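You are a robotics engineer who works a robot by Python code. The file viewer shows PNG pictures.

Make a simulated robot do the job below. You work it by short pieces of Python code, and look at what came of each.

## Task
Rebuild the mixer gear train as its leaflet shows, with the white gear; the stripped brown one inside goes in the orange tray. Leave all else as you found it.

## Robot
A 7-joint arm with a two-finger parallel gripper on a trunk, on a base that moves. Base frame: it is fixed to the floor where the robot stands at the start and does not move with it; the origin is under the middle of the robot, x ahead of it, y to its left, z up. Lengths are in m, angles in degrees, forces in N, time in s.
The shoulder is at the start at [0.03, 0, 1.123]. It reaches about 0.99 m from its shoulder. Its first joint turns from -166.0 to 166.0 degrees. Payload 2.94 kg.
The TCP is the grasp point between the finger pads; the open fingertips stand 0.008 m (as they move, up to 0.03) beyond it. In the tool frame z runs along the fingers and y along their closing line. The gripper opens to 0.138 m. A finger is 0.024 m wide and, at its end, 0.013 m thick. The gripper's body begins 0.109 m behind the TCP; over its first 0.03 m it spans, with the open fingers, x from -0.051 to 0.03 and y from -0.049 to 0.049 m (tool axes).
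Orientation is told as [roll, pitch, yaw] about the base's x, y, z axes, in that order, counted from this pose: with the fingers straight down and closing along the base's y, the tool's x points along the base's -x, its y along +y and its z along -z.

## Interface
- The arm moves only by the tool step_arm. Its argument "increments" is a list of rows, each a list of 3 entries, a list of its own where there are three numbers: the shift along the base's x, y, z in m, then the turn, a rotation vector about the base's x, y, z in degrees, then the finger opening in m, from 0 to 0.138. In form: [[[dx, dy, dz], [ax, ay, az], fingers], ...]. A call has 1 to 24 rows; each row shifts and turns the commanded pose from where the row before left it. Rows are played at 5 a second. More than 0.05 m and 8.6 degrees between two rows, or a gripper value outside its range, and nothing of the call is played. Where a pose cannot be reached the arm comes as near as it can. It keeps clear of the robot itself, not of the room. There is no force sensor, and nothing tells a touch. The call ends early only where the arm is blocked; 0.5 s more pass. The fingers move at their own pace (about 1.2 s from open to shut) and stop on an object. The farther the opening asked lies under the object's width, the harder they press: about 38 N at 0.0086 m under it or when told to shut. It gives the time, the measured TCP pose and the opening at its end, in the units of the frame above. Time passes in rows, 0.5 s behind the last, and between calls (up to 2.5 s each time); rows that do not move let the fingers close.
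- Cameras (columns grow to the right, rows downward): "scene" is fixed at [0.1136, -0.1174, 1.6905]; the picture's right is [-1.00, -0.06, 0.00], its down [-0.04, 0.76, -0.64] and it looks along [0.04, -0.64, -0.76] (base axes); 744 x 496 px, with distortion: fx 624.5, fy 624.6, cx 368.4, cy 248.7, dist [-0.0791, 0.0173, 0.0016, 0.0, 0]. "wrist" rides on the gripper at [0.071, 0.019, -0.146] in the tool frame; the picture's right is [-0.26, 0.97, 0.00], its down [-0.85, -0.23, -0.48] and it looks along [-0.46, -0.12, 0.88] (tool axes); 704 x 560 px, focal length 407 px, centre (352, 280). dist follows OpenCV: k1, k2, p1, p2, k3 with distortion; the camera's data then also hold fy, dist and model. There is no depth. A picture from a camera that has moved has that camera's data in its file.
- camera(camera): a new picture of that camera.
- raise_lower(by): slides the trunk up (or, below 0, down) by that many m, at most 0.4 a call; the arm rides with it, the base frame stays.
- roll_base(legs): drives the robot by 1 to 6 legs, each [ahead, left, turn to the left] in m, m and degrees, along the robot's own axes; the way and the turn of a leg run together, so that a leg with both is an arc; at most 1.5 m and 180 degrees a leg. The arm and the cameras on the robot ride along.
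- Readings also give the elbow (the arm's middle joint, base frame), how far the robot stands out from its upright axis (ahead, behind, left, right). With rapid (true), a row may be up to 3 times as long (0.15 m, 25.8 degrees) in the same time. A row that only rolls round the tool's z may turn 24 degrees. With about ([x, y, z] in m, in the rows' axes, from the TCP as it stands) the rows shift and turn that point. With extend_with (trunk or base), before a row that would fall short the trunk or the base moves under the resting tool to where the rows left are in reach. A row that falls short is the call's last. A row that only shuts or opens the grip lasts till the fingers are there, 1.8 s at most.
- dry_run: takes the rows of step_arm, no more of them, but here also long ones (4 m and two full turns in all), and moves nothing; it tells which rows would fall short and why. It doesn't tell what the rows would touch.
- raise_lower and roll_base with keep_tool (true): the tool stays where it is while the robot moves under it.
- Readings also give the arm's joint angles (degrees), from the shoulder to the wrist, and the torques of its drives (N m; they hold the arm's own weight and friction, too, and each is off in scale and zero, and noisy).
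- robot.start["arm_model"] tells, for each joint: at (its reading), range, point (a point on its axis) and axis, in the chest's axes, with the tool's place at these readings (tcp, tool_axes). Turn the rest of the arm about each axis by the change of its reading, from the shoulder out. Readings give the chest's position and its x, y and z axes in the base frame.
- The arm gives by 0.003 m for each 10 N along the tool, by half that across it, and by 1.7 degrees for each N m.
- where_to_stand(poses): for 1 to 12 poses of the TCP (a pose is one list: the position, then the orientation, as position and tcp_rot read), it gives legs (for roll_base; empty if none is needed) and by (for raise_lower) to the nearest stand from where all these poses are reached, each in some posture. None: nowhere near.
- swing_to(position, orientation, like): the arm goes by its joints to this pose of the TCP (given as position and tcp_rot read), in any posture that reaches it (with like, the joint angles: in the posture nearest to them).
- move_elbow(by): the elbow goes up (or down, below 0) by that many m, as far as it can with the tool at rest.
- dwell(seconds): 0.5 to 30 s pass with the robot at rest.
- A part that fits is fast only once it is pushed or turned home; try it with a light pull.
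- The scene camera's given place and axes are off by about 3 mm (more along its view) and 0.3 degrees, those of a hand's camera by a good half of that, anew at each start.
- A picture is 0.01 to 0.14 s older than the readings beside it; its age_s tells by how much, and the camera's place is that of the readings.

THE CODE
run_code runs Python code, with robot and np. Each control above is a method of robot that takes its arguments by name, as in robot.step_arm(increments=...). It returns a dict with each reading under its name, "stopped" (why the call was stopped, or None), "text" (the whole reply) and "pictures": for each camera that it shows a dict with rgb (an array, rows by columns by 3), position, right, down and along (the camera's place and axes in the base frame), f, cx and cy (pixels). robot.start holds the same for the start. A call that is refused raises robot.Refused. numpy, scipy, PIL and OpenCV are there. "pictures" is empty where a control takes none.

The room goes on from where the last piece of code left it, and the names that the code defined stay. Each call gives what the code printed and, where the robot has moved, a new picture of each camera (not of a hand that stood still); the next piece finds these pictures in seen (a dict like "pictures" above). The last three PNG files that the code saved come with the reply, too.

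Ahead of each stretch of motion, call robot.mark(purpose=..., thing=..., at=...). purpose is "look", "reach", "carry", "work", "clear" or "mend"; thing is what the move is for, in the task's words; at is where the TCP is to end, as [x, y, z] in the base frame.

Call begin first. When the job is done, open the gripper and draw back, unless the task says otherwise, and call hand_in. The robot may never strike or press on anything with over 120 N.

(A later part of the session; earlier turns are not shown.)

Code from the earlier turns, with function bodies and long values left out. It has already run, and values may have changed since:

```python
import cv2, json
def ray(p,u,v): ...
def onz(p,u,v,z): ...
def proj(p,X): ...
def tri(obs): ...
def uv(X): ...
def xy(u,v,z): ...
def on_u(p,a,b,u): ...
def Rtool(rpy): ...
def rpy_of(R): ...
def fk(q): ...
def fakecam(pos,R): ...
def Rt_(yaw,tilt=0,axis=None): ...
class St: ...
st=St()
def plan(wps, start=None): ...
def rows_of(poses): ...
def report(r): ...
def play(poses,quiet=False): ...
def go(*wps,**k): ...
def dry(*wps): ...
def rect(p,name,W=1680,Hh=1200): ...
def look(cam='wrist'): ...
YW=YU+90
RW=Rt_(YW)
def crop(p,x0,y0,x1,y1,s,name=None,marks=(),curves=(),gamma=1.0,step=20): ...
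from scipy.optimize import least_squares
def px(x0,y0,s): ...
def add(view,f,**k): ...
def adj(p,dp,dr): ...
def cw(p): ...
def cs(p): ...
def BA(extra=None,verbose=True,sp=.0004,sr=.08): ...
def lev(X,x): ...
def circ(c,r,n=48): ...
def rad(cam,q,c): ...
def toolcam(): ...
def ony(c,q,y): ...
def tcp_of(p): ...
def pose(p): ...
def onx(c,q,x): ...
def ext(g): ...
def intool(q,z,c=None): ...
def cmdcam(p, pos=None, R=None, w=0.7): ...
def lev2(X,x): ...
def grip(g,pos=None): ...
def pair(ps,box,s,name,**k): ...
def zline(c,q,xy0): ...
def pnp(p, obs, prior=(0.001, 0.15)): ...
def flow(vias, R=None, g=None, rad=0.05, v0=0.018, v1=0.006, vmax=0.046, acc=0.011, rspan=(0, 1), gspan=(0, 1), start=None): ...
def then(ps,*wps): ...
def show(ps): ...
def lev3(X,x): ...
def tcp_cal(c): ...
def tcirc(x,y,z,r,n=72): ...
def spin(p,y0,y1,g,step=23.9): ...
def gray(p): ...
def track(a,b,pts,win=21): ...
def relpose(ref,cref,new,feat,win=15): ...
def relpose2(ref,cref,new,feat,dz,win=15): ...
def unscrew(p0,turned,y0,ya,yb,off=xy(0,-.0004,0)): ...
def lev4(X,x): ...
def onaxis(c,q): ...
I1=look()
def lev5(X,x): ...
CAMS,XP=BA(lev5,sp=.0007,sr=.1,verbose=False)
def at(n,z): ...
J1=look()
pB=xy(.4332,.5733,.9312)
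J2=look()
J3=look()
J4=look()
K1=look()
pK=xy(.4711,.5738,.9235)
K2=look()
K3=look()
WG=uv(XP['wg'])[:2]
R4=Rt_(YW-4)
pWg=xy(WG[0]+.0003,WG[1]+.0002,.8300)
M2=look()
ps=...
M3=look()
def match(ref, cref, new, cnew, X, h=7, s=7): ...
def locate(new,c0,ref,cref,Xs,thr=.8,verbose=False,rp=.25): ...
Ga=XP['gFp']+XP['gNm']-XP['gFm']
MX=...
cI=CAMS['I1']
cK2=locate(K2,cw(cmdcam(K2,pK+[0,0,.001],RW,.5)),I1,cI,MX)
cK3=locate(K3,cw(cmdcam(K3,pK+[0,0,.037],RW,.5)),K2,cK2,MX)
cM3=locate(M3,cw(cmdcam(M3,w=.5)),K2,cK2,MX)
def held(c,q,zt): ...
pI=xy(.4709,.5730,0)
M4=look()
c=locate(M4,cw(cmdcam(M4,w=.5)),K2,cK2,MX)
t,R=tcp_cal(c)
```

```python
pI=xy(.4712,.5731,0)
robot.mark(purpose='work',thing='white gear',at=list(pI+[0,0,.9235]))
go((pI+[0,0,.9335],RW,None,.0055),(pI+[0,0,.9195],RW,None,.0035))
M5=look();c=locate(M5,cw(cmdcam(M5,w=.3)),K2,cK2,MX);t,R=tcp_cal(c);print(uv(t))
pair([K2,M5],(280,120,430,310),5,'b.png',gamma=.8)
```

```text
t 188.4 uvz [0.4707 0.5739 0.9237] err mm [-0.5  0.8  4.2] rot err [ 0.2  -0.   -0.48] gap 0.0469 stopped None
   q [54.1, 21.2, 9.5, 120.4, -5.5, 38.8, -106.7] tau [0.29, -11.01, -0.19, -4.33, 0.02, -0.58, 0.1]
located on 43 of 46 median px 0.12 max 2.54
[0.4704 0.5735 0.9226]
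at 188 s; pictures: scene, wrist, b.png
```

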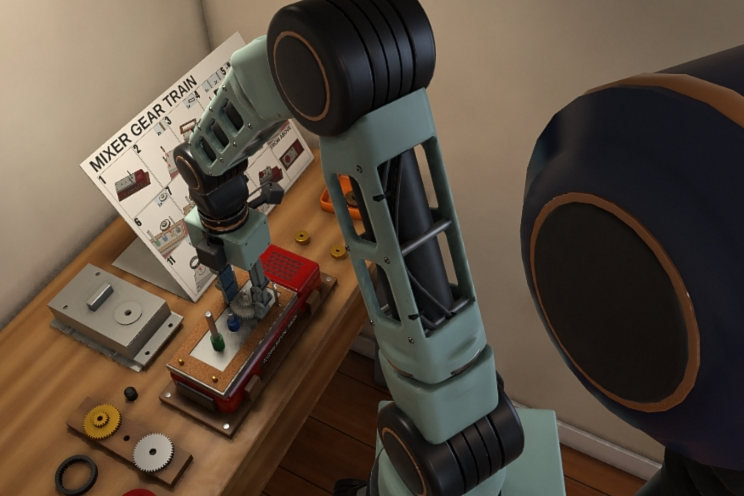

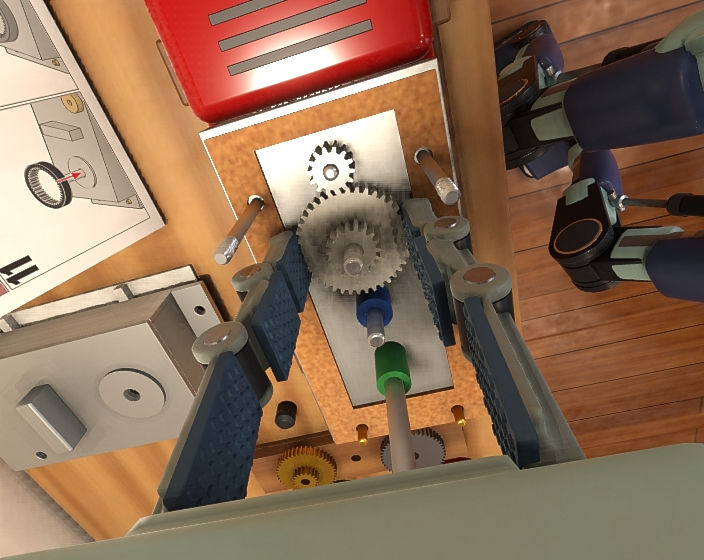

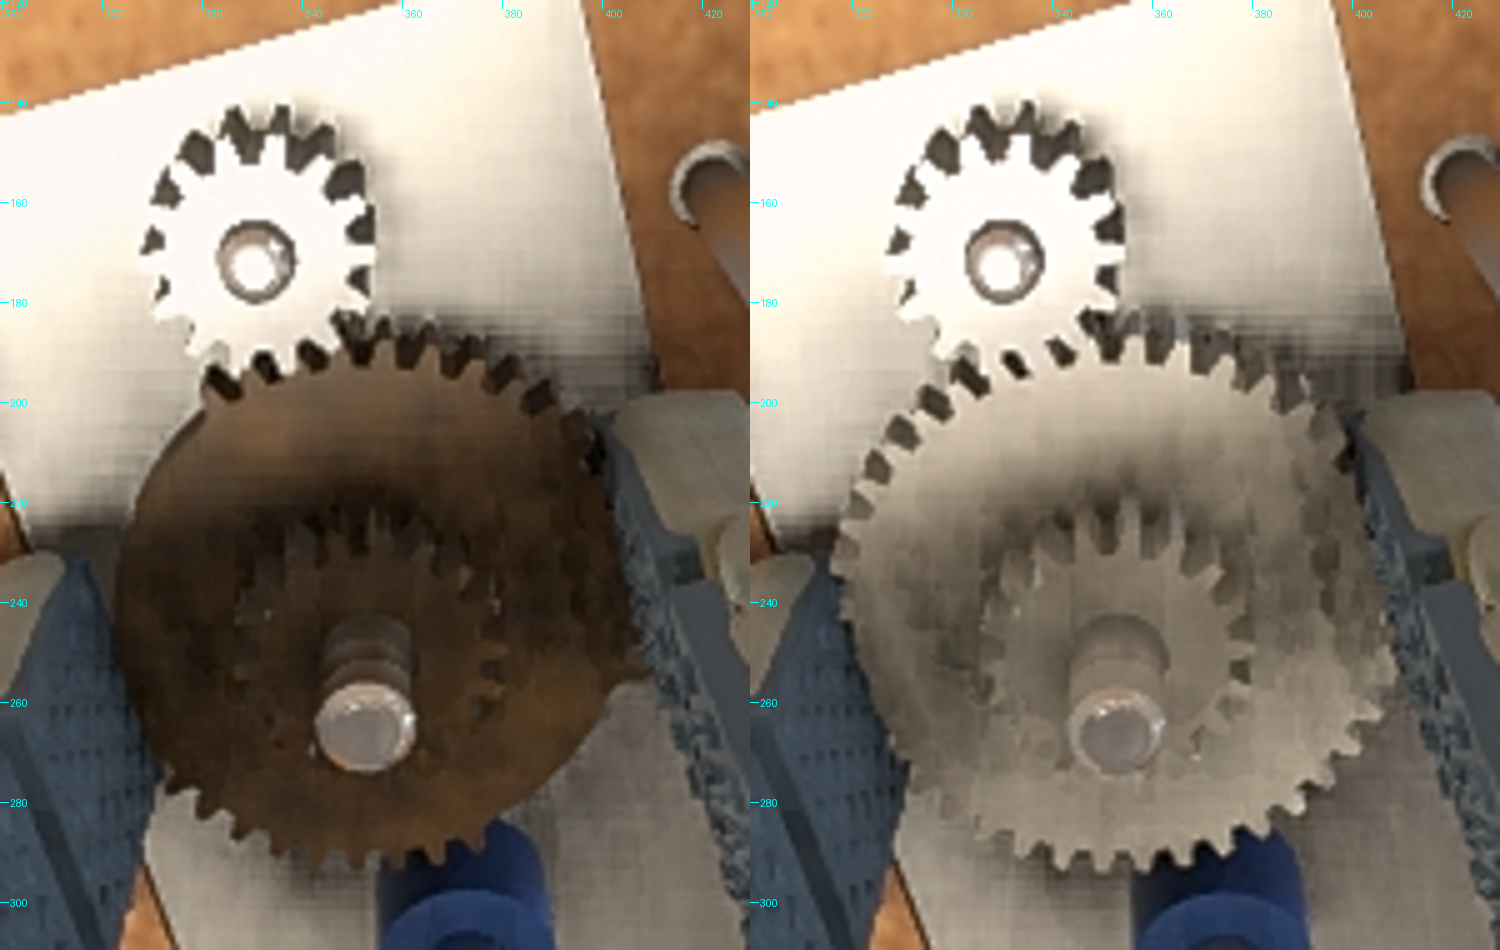

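```python
go((pI+[0,0,.9250],RW,None,.003))
M6=look();c=locate(M6,cw(cmdcam(M6,w=.3)),K2,cK2,MX);t,R=tcp_cal(c);print(uv(t))
pair([M5,M6],(320,220,390,290),10,'b.png',gamma=1)
```

```text
t 189.1 uvz [0.4722 0.5746 0.9269] err mm [1.  1.5 1.9] rot err [ 0.1  -0.   -0.48] gap 0.0469 stopped None
   q [54.2, 20.8, 9.6, 120.4, -5.4, 39.2, -106.8] tau [0.54, -15.3, 0.38, -6.35, 0.2, 0.04, 0.06]
located on 41 of 46 median px 0.14 max 2.91
[0.4704 0.5734 0.9245]
at 189 s; pictures: scene, wrist, b.png
```

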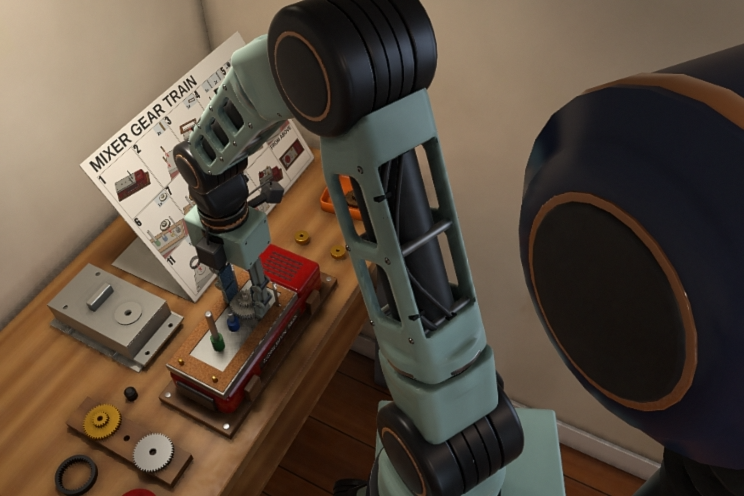

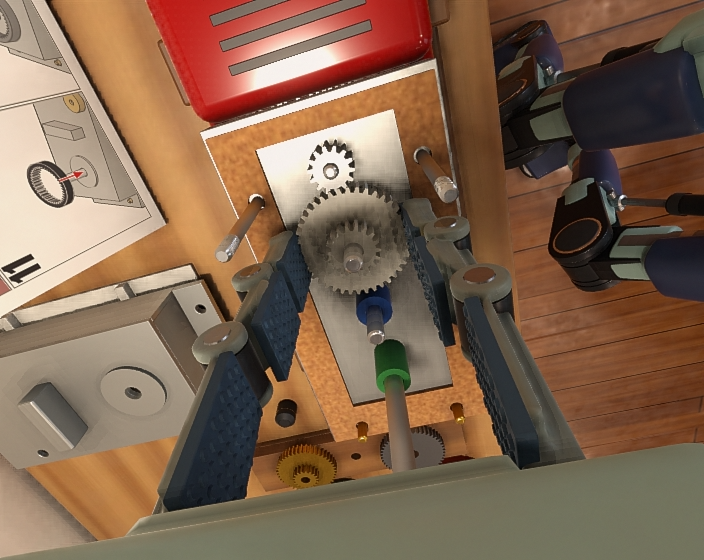

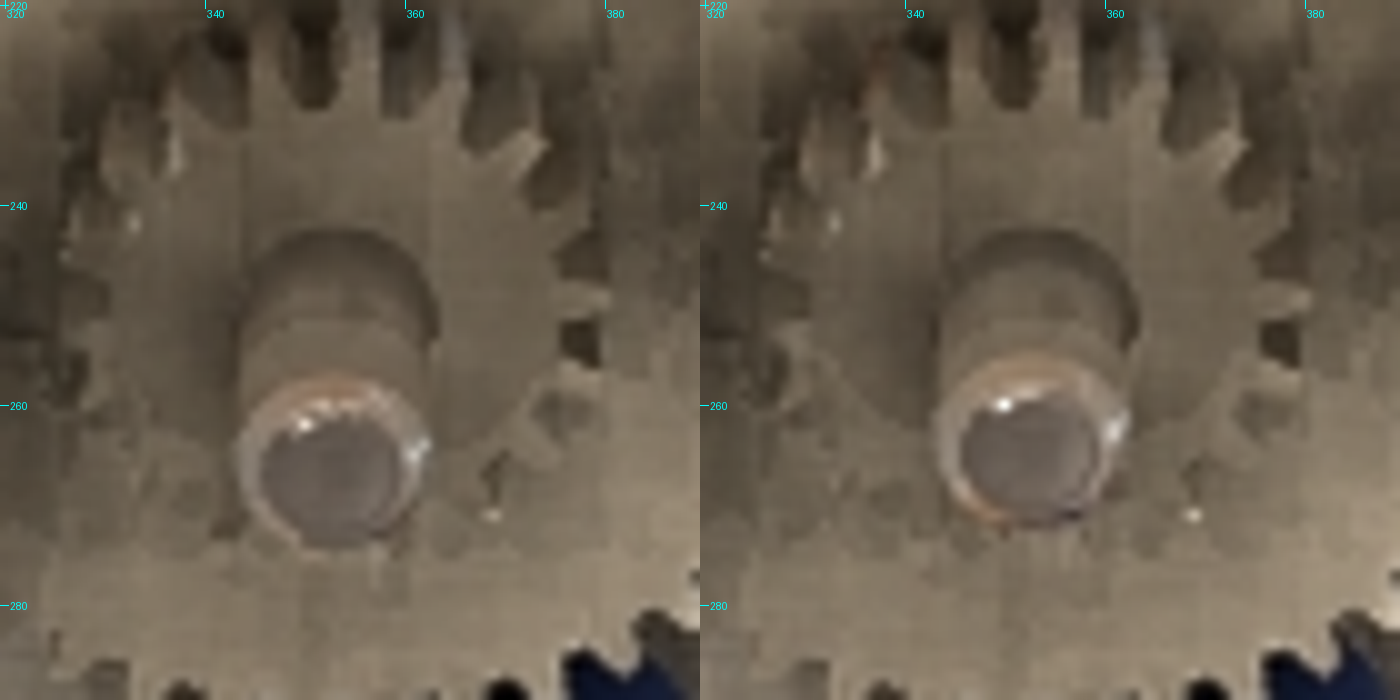

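```python
go((pI+[0,0,.9212],RW,None,.004),quiet=True)
robot.mark(purpose='clear',thing='white gear',at=list(xy(.4712,.5731,.99)))
play([(st.p,RW,.062)])
M7=look();c=locate(M7,cw(cmdcam(M7,w=.3)),K2,cK2,MX);t,R=tcp_cal(c);print(uv(t))
pair([K1,M7],(280,120,430,310),5,'b.png',gamma=.8)
pBr=xy(.2295,.685,.8457)
robot.mark(purpose='reach',thing='brass gear',at=list(pBr))
ps=flow([(.4712,.5733,1.025),(.34,.64,1.02),(.2295,.685,.96),(.2295,.685,.8457)],g=.07,gspan=(.3,.7),rad=[.04,.05,.05],v0=.012)
print(len(ps));play(ps)
N1=look();pose(N1)
S8=look('scene');crop(S8,170,250,300,400,7,'c.png',gamma=.8)
pair([J4,N1],(260,140,450,330),4,'a.png')
```

```text
t 190.3 uvz [0.4705 0.5726 0.9225] err mm [-0.7 -0.5  1.3] rot err [ 0.    0.   -0.18] gap 0.0621 stopped None
   q [54.1, 21.3, 9.6, 120.5, -5.6, 38.6, -106.9] tau [0.36, -15.62, 0.04, -5.7, 0.19, -0.1, 0.1]
located on 33 of 46 median px 0.07 max 1.68
[0.4704 0.5732 0.9206]
14
t 193.5 uvz [0.2286 0.6841 0.8461] err mm [-0.9 -0.9  0.4] rot err [-0.2  -0.3  -0.18] gap 0.0692 stopped None
   q [25.1, 41.1, 15.5, 102.8, -16.8, 38.5, -66.0] tau [0.62, -20.49, 1.11, -5.44, 0.06, -0.17, 0.09]
pic pose [0.2284 0.6837 0.8467] err [-1.07 -1.27  0.99] [-0.21 -0.35 -0.05]
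at 194 s; pictures: scene, wrist, b.png, c.png, a.png
```

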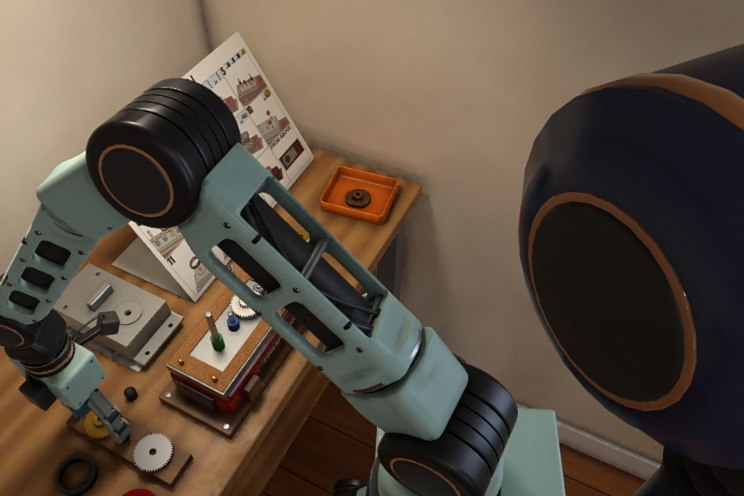

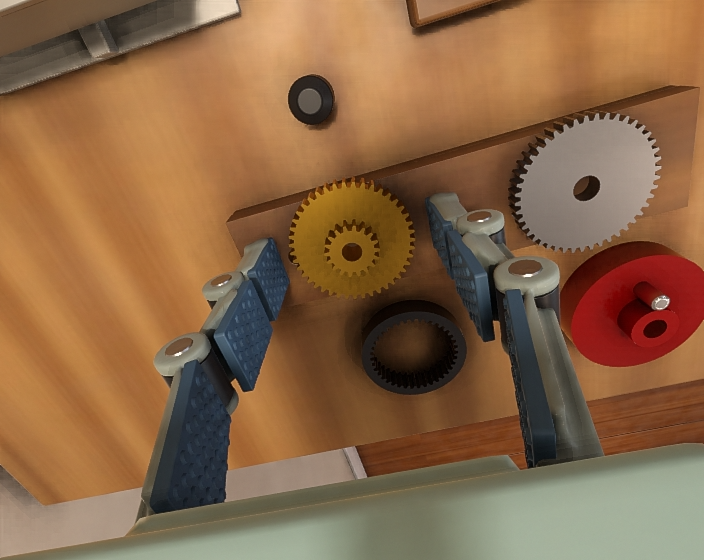

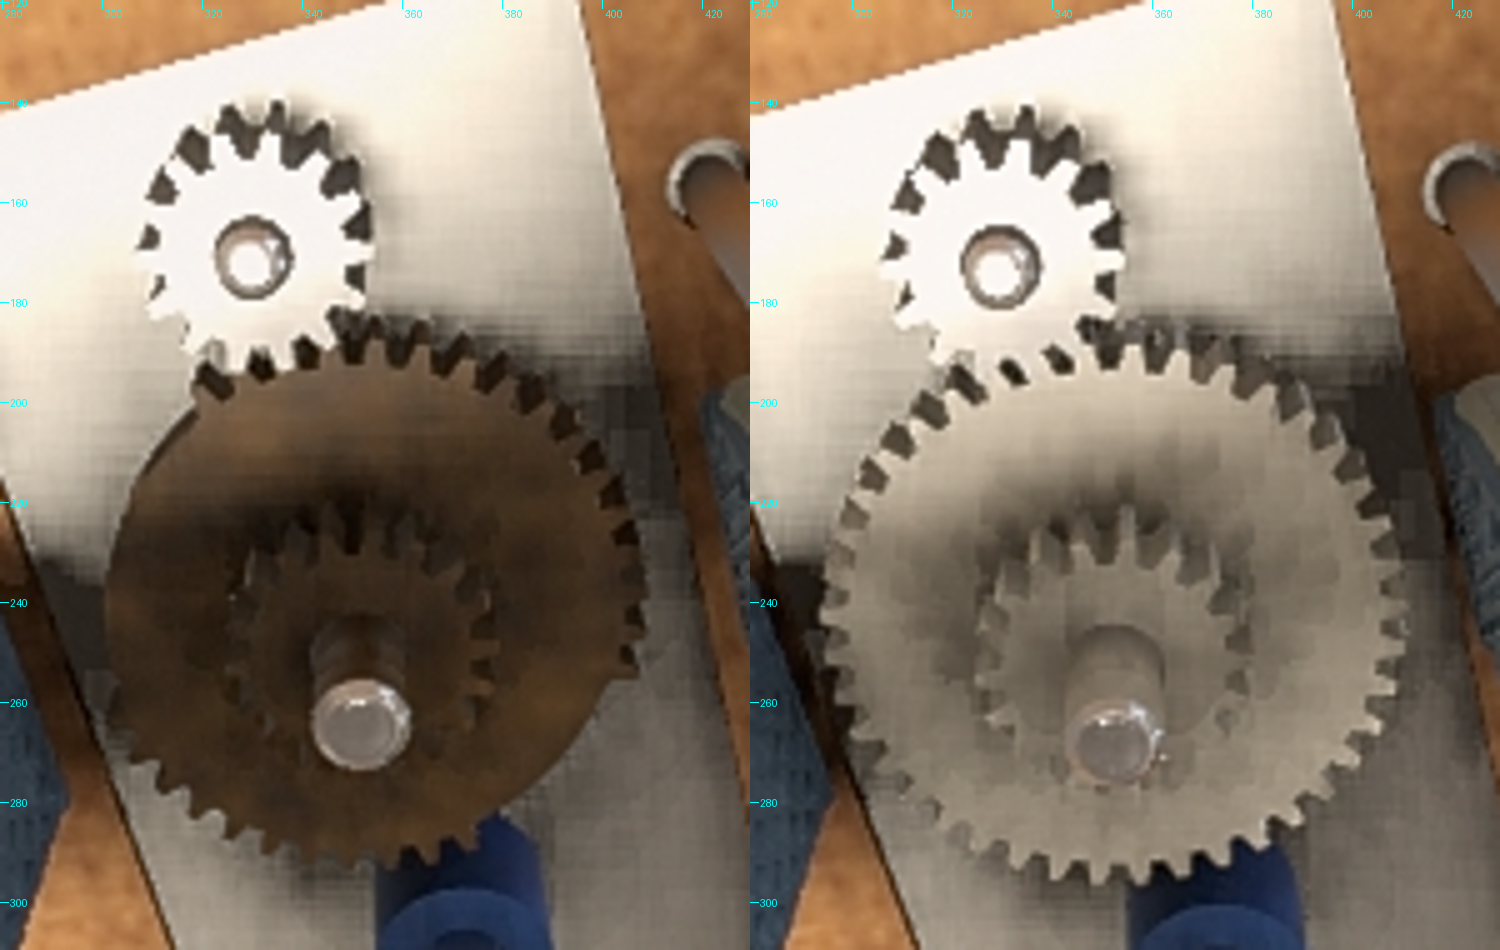

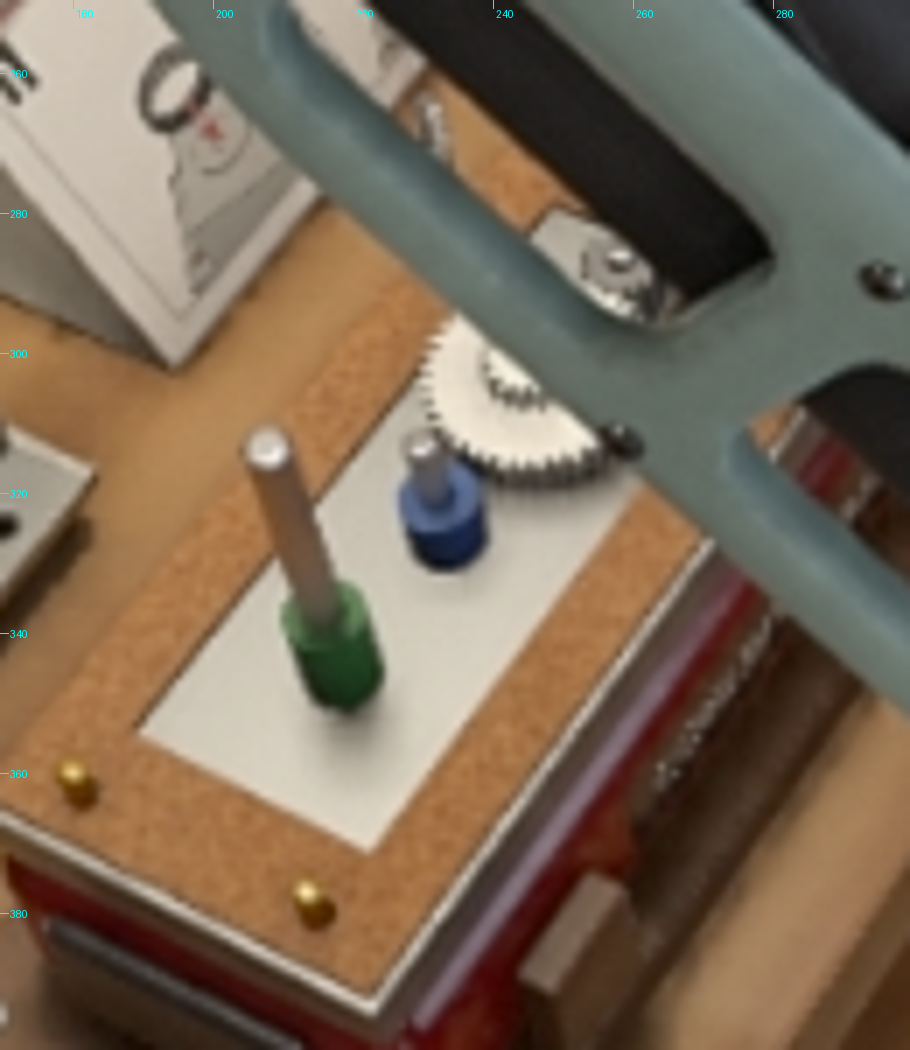

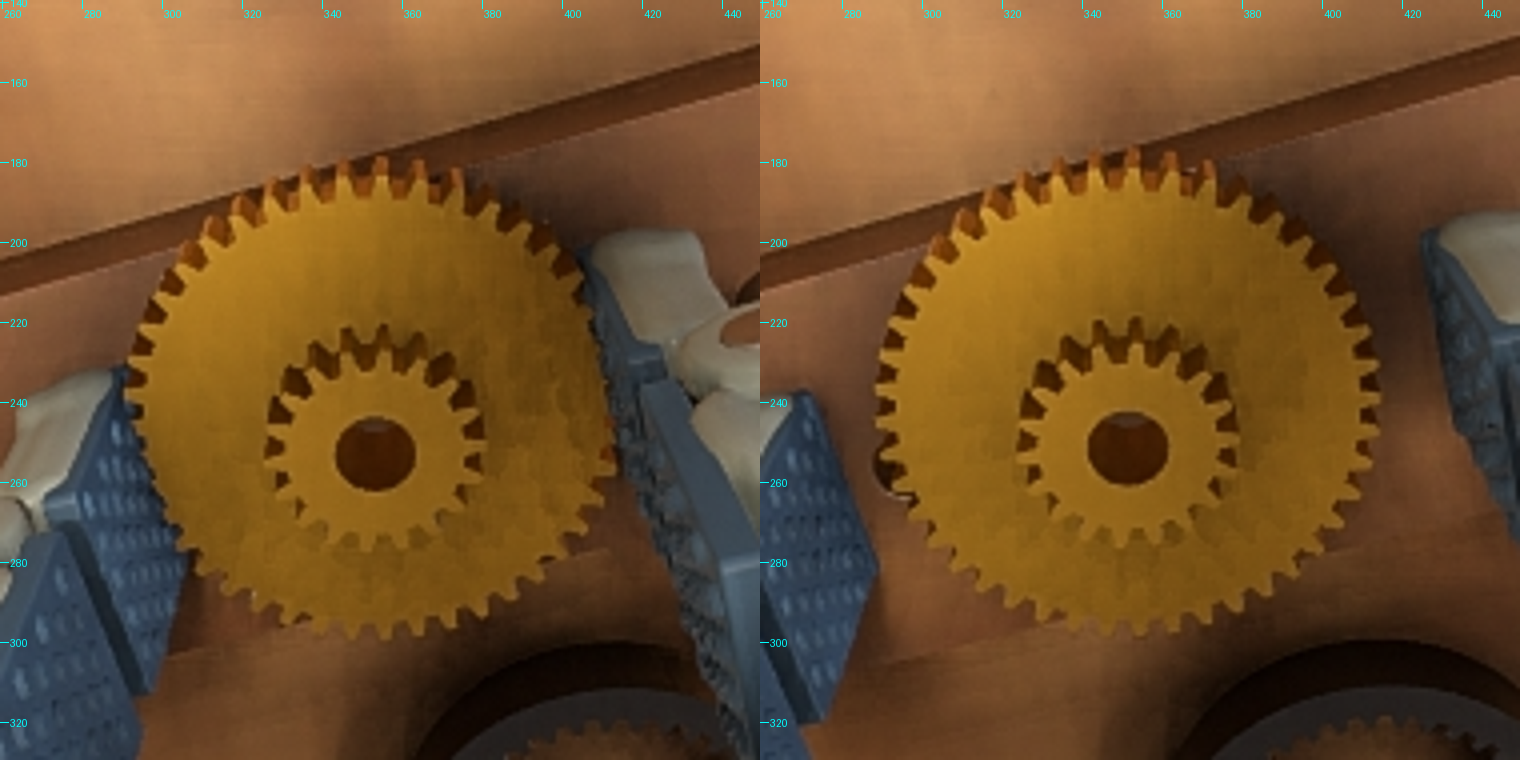

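```python
p=xy(.2300,.6857,.8457)
play([(p,RW,.061),(p,RW,.041)],quiet=True)
N2=look()
robot.mark(purpose='carry',thing='brass gear',at=list(xy(.4332,.5733,.9312)))
ps=flow([(.23,.6857,.95),(.32,.665,1.02),(.428,.612,1.025),(.4340,.5733,.997),(.4336,.5732,.958)],rad=[.05,.05,.03,.018],v0=.012,v1=.005)
print(len(ps));play(ps)
N3=look();pose(N3)
cJ2=locate(J2,cw(cmdcam(J2,pB+[0,0,.0003],RW,.7)),I1,cI,MX,thr=.7)
cN3=locate(N3,cw(cmdcam(N3,w=.5)),J2,cJ2,MX)
pair([J3,N3],(290,170,420,310),6,'a.png',gamma=.8)
```

```text
13
t 197.8 uvz [0.4317 0.5753 0.9588] err mm [-1.9  2.1  0.8] rot err [ 0.1  -0.1  -0.18] gap 0.0506 stopped None
   q [53.2, 15.6, 14.0, 121.3, -5.4, 43.6, -101.8] tau [0.42, -13.66, -0.11, -6.7, -0.01, -0.21, 0.07]
pic pose [0.4335 0.5749 0.9594] err [-0.13  1.74  1.4 ] [ 0.2  -0.06 -0.05]
located on 20 of 46 median px 0.31 max 0.73
located on 27 of 46 median px 0.11 max 0.51
at 198 s; pictures: scene, wrist, a.png
```

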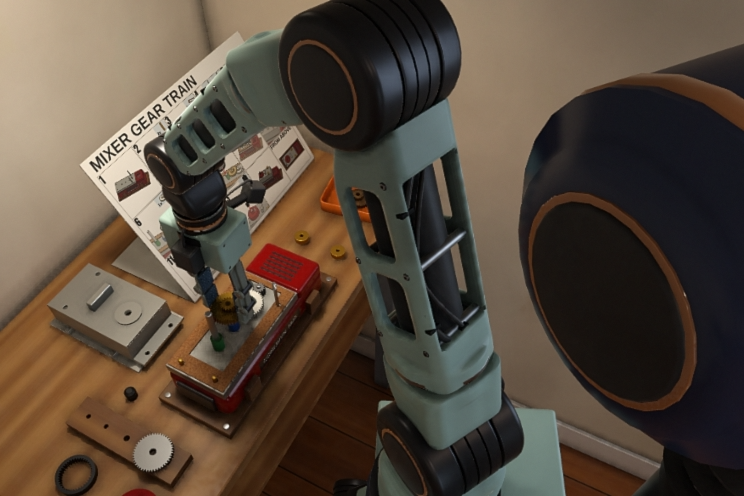

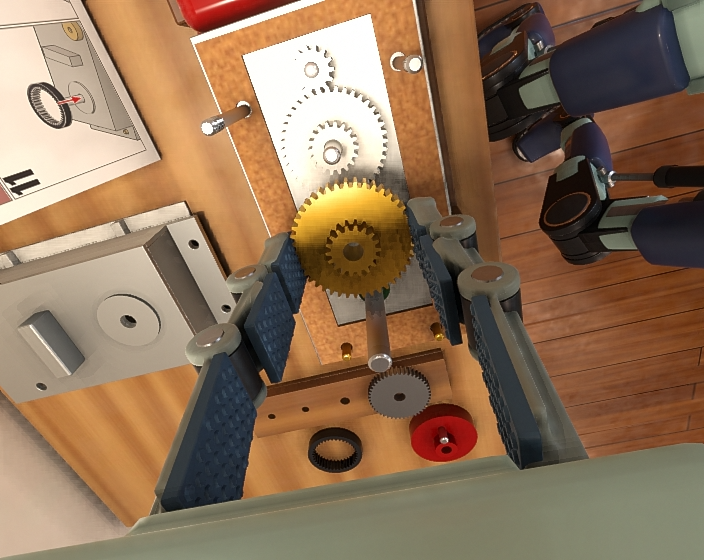

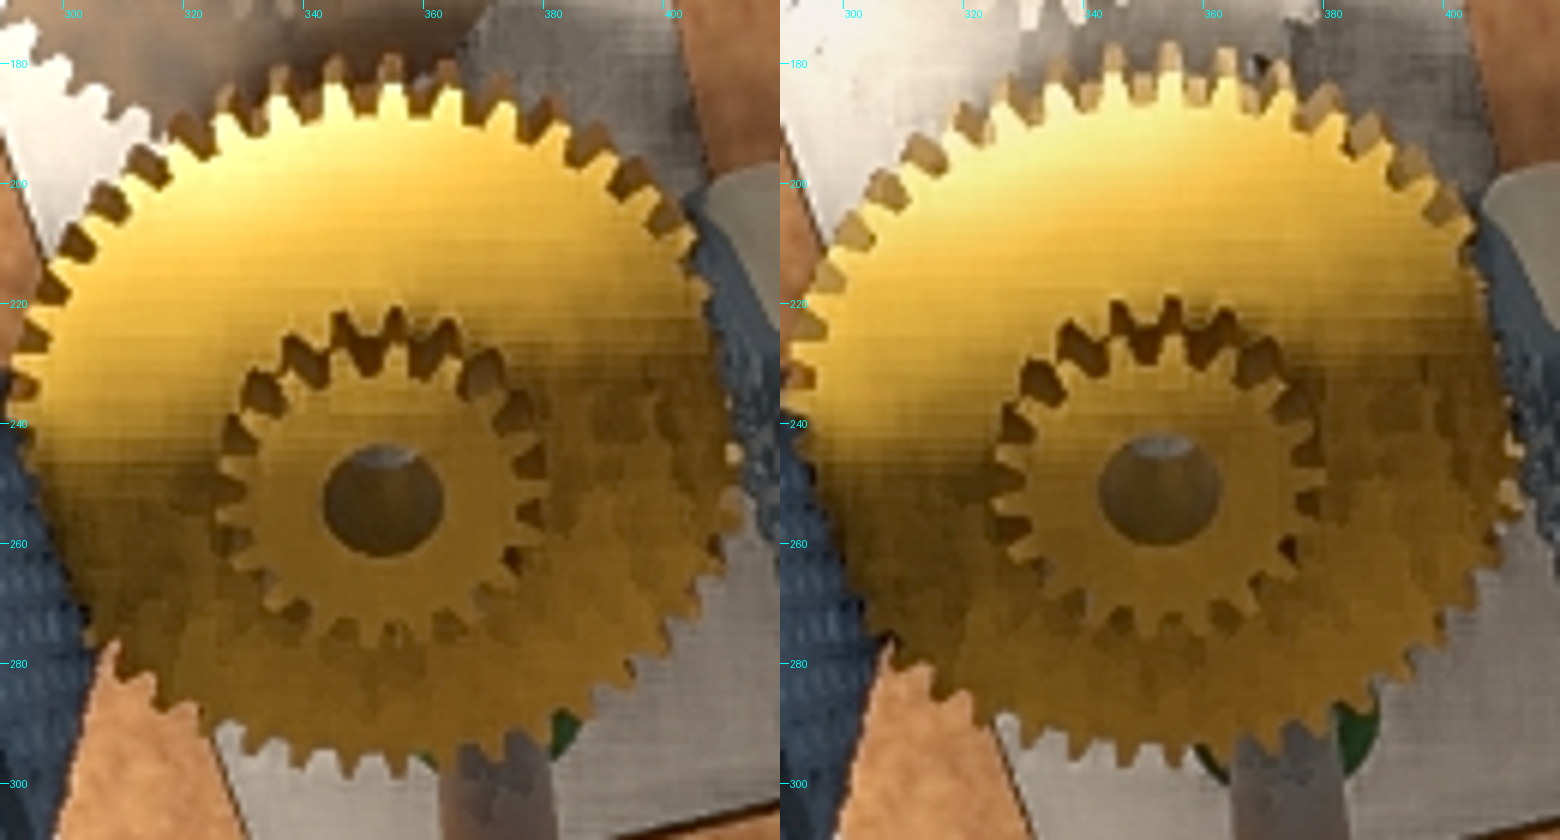

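```python
b0=held(cJ2,(353.4,253.0),.0120);b1=held(cN3,(352.9,251.2),.0120)
print(uv(tcp_cal(cJ2)[0]),uv(tcp_cal(cN3)[0]),rpy_of(tcp_cal(cJ2)[1]),rpy_of(tcp_cal(cN3)[1]));print(uv(b0),uv(b1),uv(XP['s2']),uv(b0-b1)*1e3)
print(uv(onz(cJ2,*px(260,80,4)(372,716),.9228)))
```

```text
[0.4325 0.5731 0.9303] [0.4332 0.5738 0.9583] [ 0.0938  0.1089 66.3336] [-0.1276  0.0451 66.1067]
[0.4329 0.5729 0.9183] [0.4344 0.5736 0.9463] [0.433  0.5734 0.9228] [ -1.5275  -0.714  -28.0326]
[0.4326 0.5734 0.9228]
at 198 s; pictures: none, as the robot has not moved
```

```python
pI=xy(.4324,.5727,0)
go((pI+[0,0,.9555],RW,None,.004),(pI+[0,0,.9455],RW,None,.0034))
N4=look();c=locate(N4,cw(cmdcam(N4,w=.5)),J2,cJ2,MX);t,R=tcp_cal(c);print(uv(t),'bore',uv(held(c,(352.9,251.2),.012)))
ok=t[2]-st.p[2]<.0012
if ok:
    robot.mark(purpose='work',thing='brass gear',at=list(pI+[0,0,.930]))
    go((pI+[0,0,.9265],RW,None,.004))
    N5=look();c=locate(N5,cw(cmdcam(N5,w=.3)),J2,cJ2,MX);t,R=tcp_cal(c);print(uv(t))
    pair([J2,N4,N5],(290,150,420,310),4,'a.png',gamma=.8)
```

```text
t 199.0 uvz [0.4315 0.5727 0.9468] err mm [-0.9 -0.   1.3] rot err [ 0.1  -0.1  -0.18] gap 0.0506 stopped None
   q [52.9, 16.8, 13.7, 122.1, -5.9, 41.6, -101.3] tau [0.25, -14.49, 0.14, -6.64, 0.06, -0.07, 0.11]
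located on 29 of 46 median px 0.11 max 0.75
[0.4326 0.5729 0.9458] bore [0.4338 0.5727 0.9338]
t 200.3 uvz [0.4325 0.5716 0.932 ] err mm [ 0.1 -1.1  5.5] rot err [ 0.1  -0.2  -0.18] gap 0.0506 stopped None
   q [52.5, 18.7, 13.3, 122.9, -6.8, 39.0, -100.6] tau [0.6, -10.92, -0.3, -4.7, -0.08, -0.75, 0.09]
located on 39 of 46 median px 0.09 max 1.93
[0.4325 0.5719 0.9304]
at 200 s; pictures: scene, wrist, a.png
```

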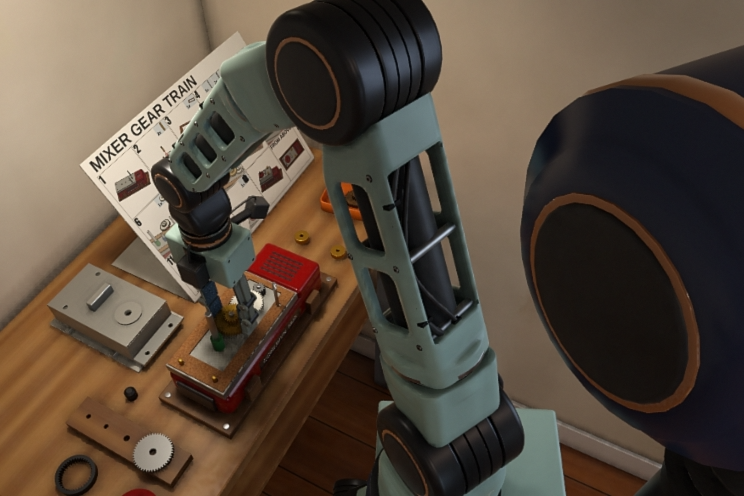

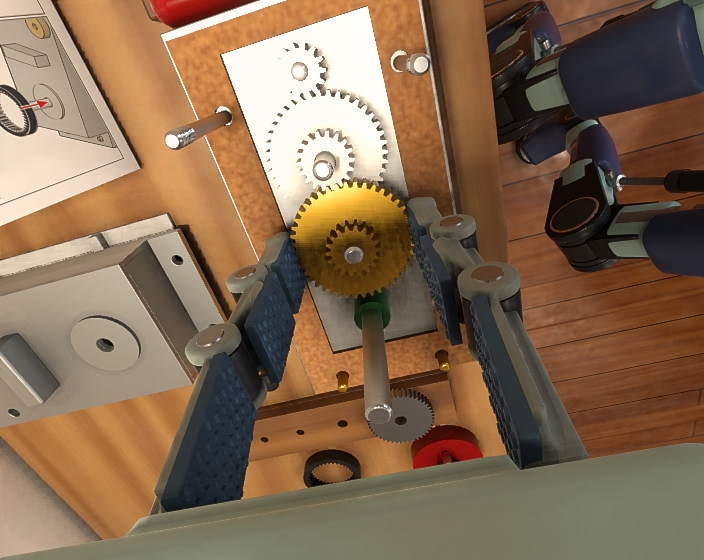

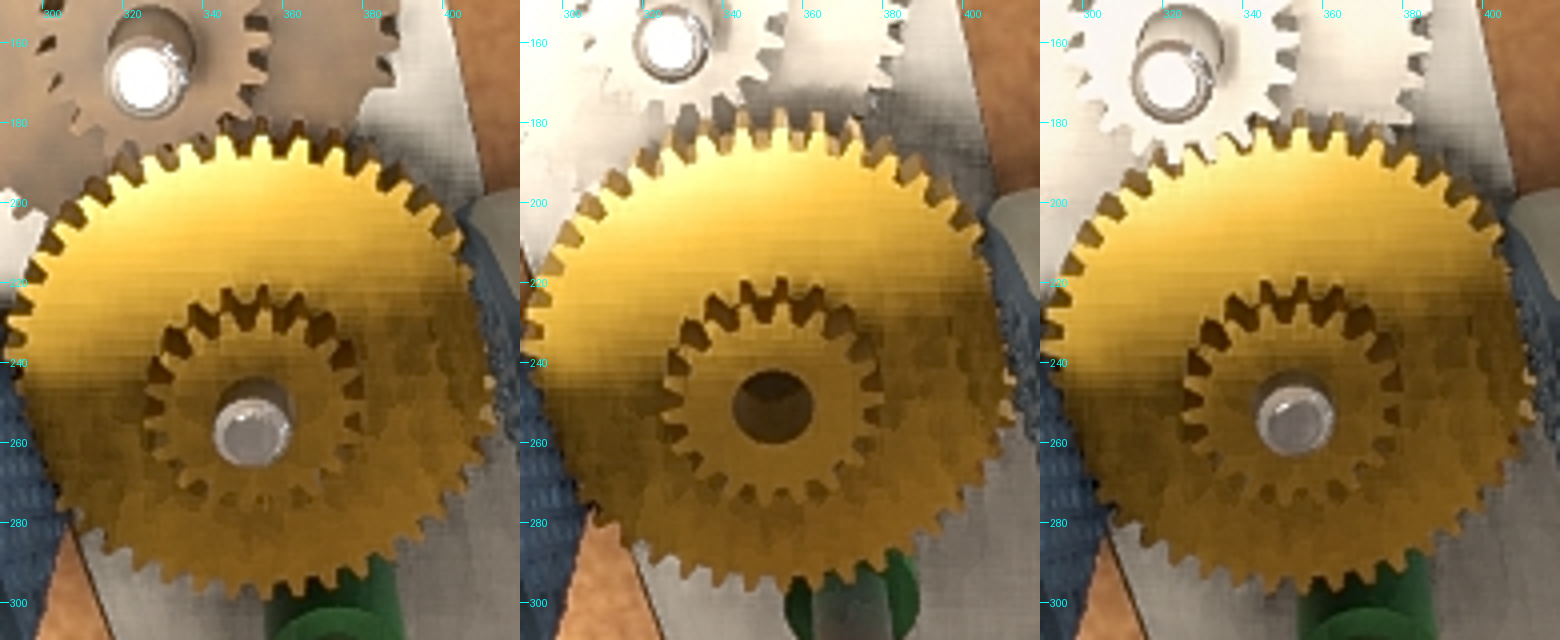

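```python
robot.mark(purpose='clear',thing='brass gear',at=list(xy(.4326,.5730,.99)))
play([(xy(.4326,.5730,.9295),RW,st.g),(xy(.4326,.5730,.9295),RW,.068)])
N6=look();cN6=locate(N6,cw(cmdcam(N6,w=.5)),J2,cJ2,MX);cJ1=locate(J1,cJ2,J2,cJ2,MX);print(uv(tcp_cal(cN6)[0]),uv(tcp_cal(cJ1)[0]))
def warp(ref,cref,cnew,z):
    cs_=np.float32([[200,100],[500,100],[500,350],[200,350]]);qr=proj(cref,[onz(cnew,*c,z) for c in cs_]).astype(np.float32)
    return dict(rgb=cv2.warpPerspective(ref['rgb'],cv2.getPerspectiveTransform(cs_,qr),(704,560),flags=cv2.INTER_CUBIC|cv2.WARP_INVERSE_MAP))
pair([warp(J1,cJ1,cN6,.9195),N6],(285,130,420,310),6,'a.png',gamma=.8)
```

```text
t 201.2 uvz [0.432  0.5722 0.9311] err mm [-0.6 -0.8  1.6] rot err [ 0.1  -0.2  -0.18] gap 0.0683 stopped None
   q [52.3, 18.8, 13.3, 122.9, -6.8, 38.9, -100.4] tau [0.72, -14.98, 0.34, -5.69, 0.2, -0.14, 0.04]
located on 31 of 46 median px 0.08 max 2.61
located on 31 of 46 median px 0.04 max 0.33
[0.4321 0.5728 0.9294] [0.4325 0.5731 0.9302]
at 201 s; pictures: scene, wrist, a.png
```

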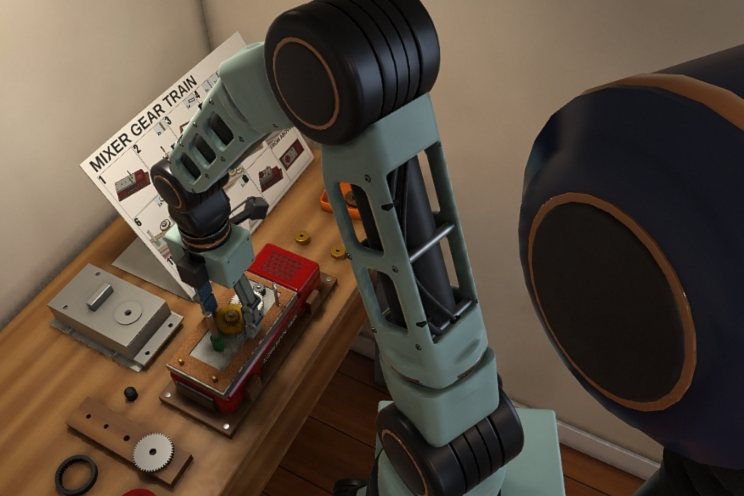

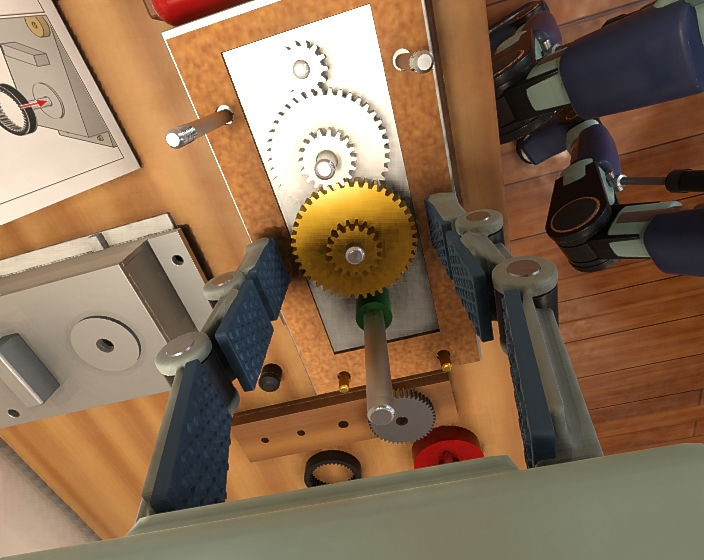

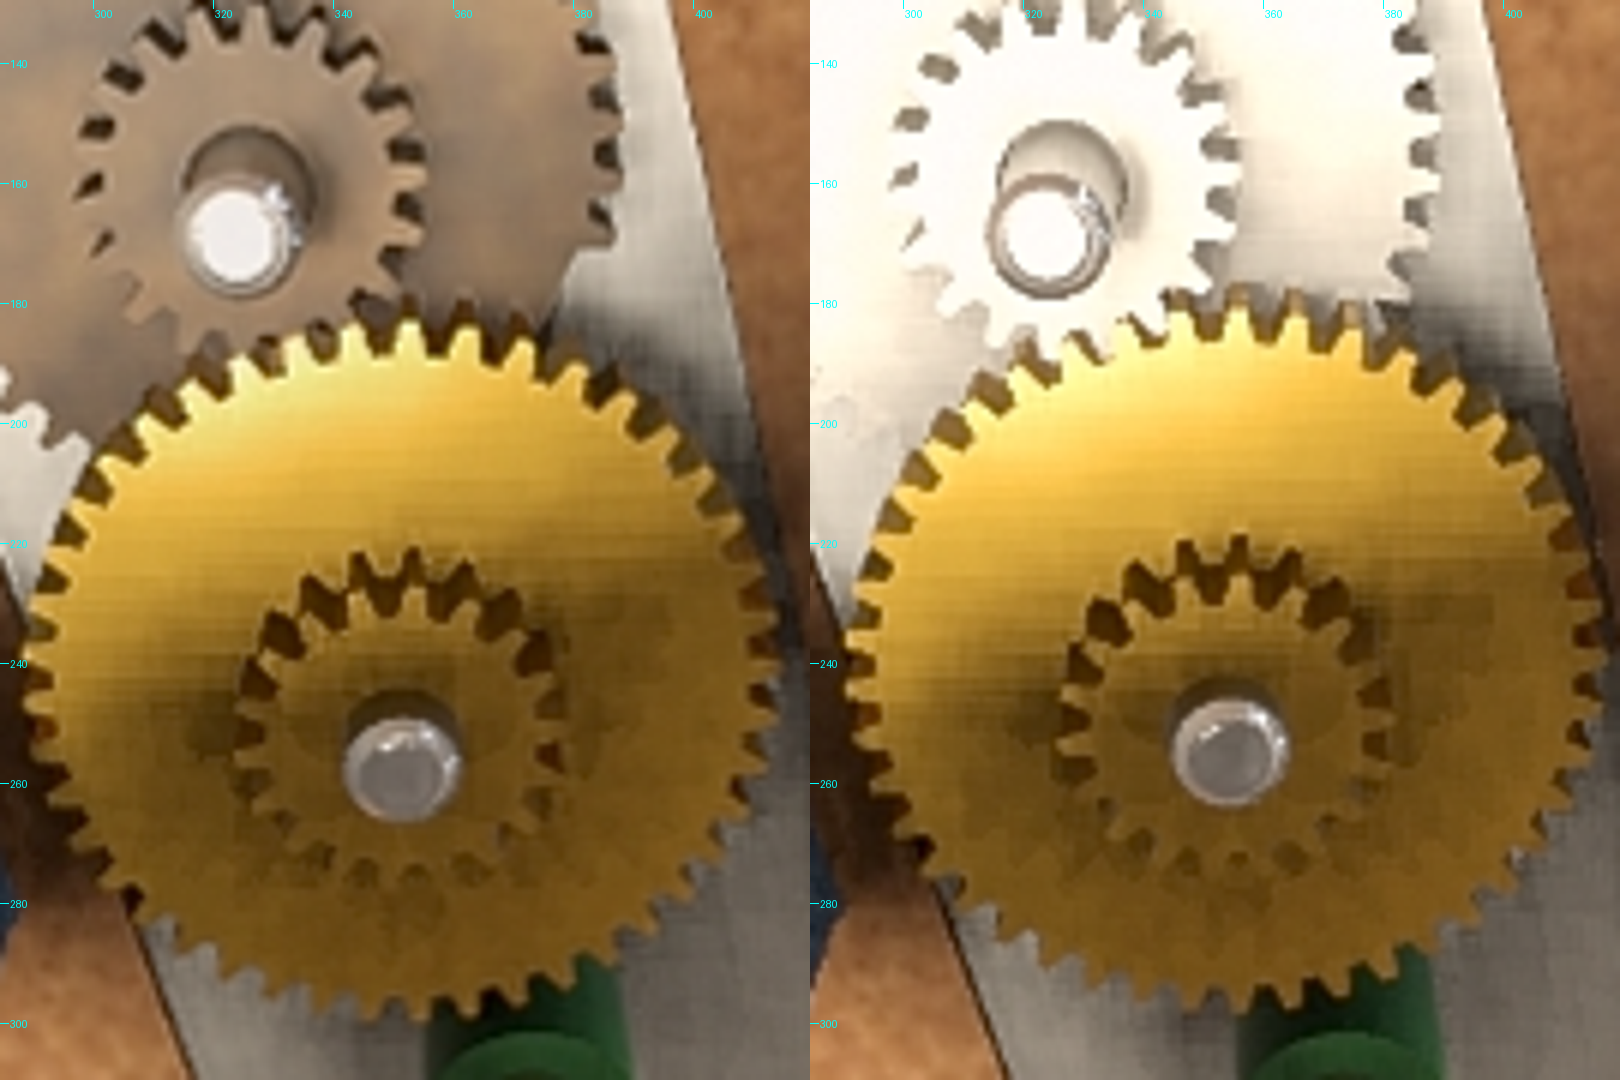

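```python
robot.mark(purpose='mend',thing='brass gear',at=list(xy(.4316,.5737,.9298)))
play([(st.p,RW,.041),(xy(.4316,.5737,.9298),RW,.041)])
N7=look();cN7=locate(N7,cw(cmdcam(N7,w=.5)),J2,cJ2,MX);print(uv(tcp_cal(cN7)[0]))
def topshift(new,cnew,ref,cref,n,h=8):
    X=XP[n];m=match(ref,cref,new,cnew,X,h=h,s=6)
    if m is None: return None
    return np.round(1e3*uv(onz(cnew,*m[0],X[2])-X)[:2],2),round(float(m[1]),2)
for nm,p,c in (('N6',N6,cN6),('N7',N7,cN7)): print(nm,[(n,topshift(p,c,J1,cJ1,n)) for n in ('s2','s3','shaft')])
pair([warp(J1,cJ1,cN7,.9195),N7],(285,130,420,310),6,'a.png',gamma=.8)
```

```text
t 202.3 uvz [0.4314 0.5745 0.9308] err mm [-0.2  0.8  1. ] rot err [ 0.1  -0.2  -0.18] gap 0.0507 stopped None
   q [52.2, 18.9, 13.3, 122.7, -6.9, 39.0, -100.3] tau [0.25, -14.08, 0.17, -6.34, 0.12, -0.18, 0.09]
located on 41 of 46 median px 0.2 max 2.09
[0.4318 0.5734 0.9293]
N6 [('s2', (array([ 1.03, -1.62]), 0.83)), ('s3', (array([ 0.06, -0.02]), 0.88)), ('shaft', (array([-0.01,  0.04]), 0.95))]
N7 [('s2', (array([ 0.42, -0.33]), 0.89)), ('s3', (array([ 0.09, -0.05]), 0.87)), ('shaft', (array([ 0.2 , -0.09]), 0.92))]
at 202 s; pictures: scene, wrist, a.png
```

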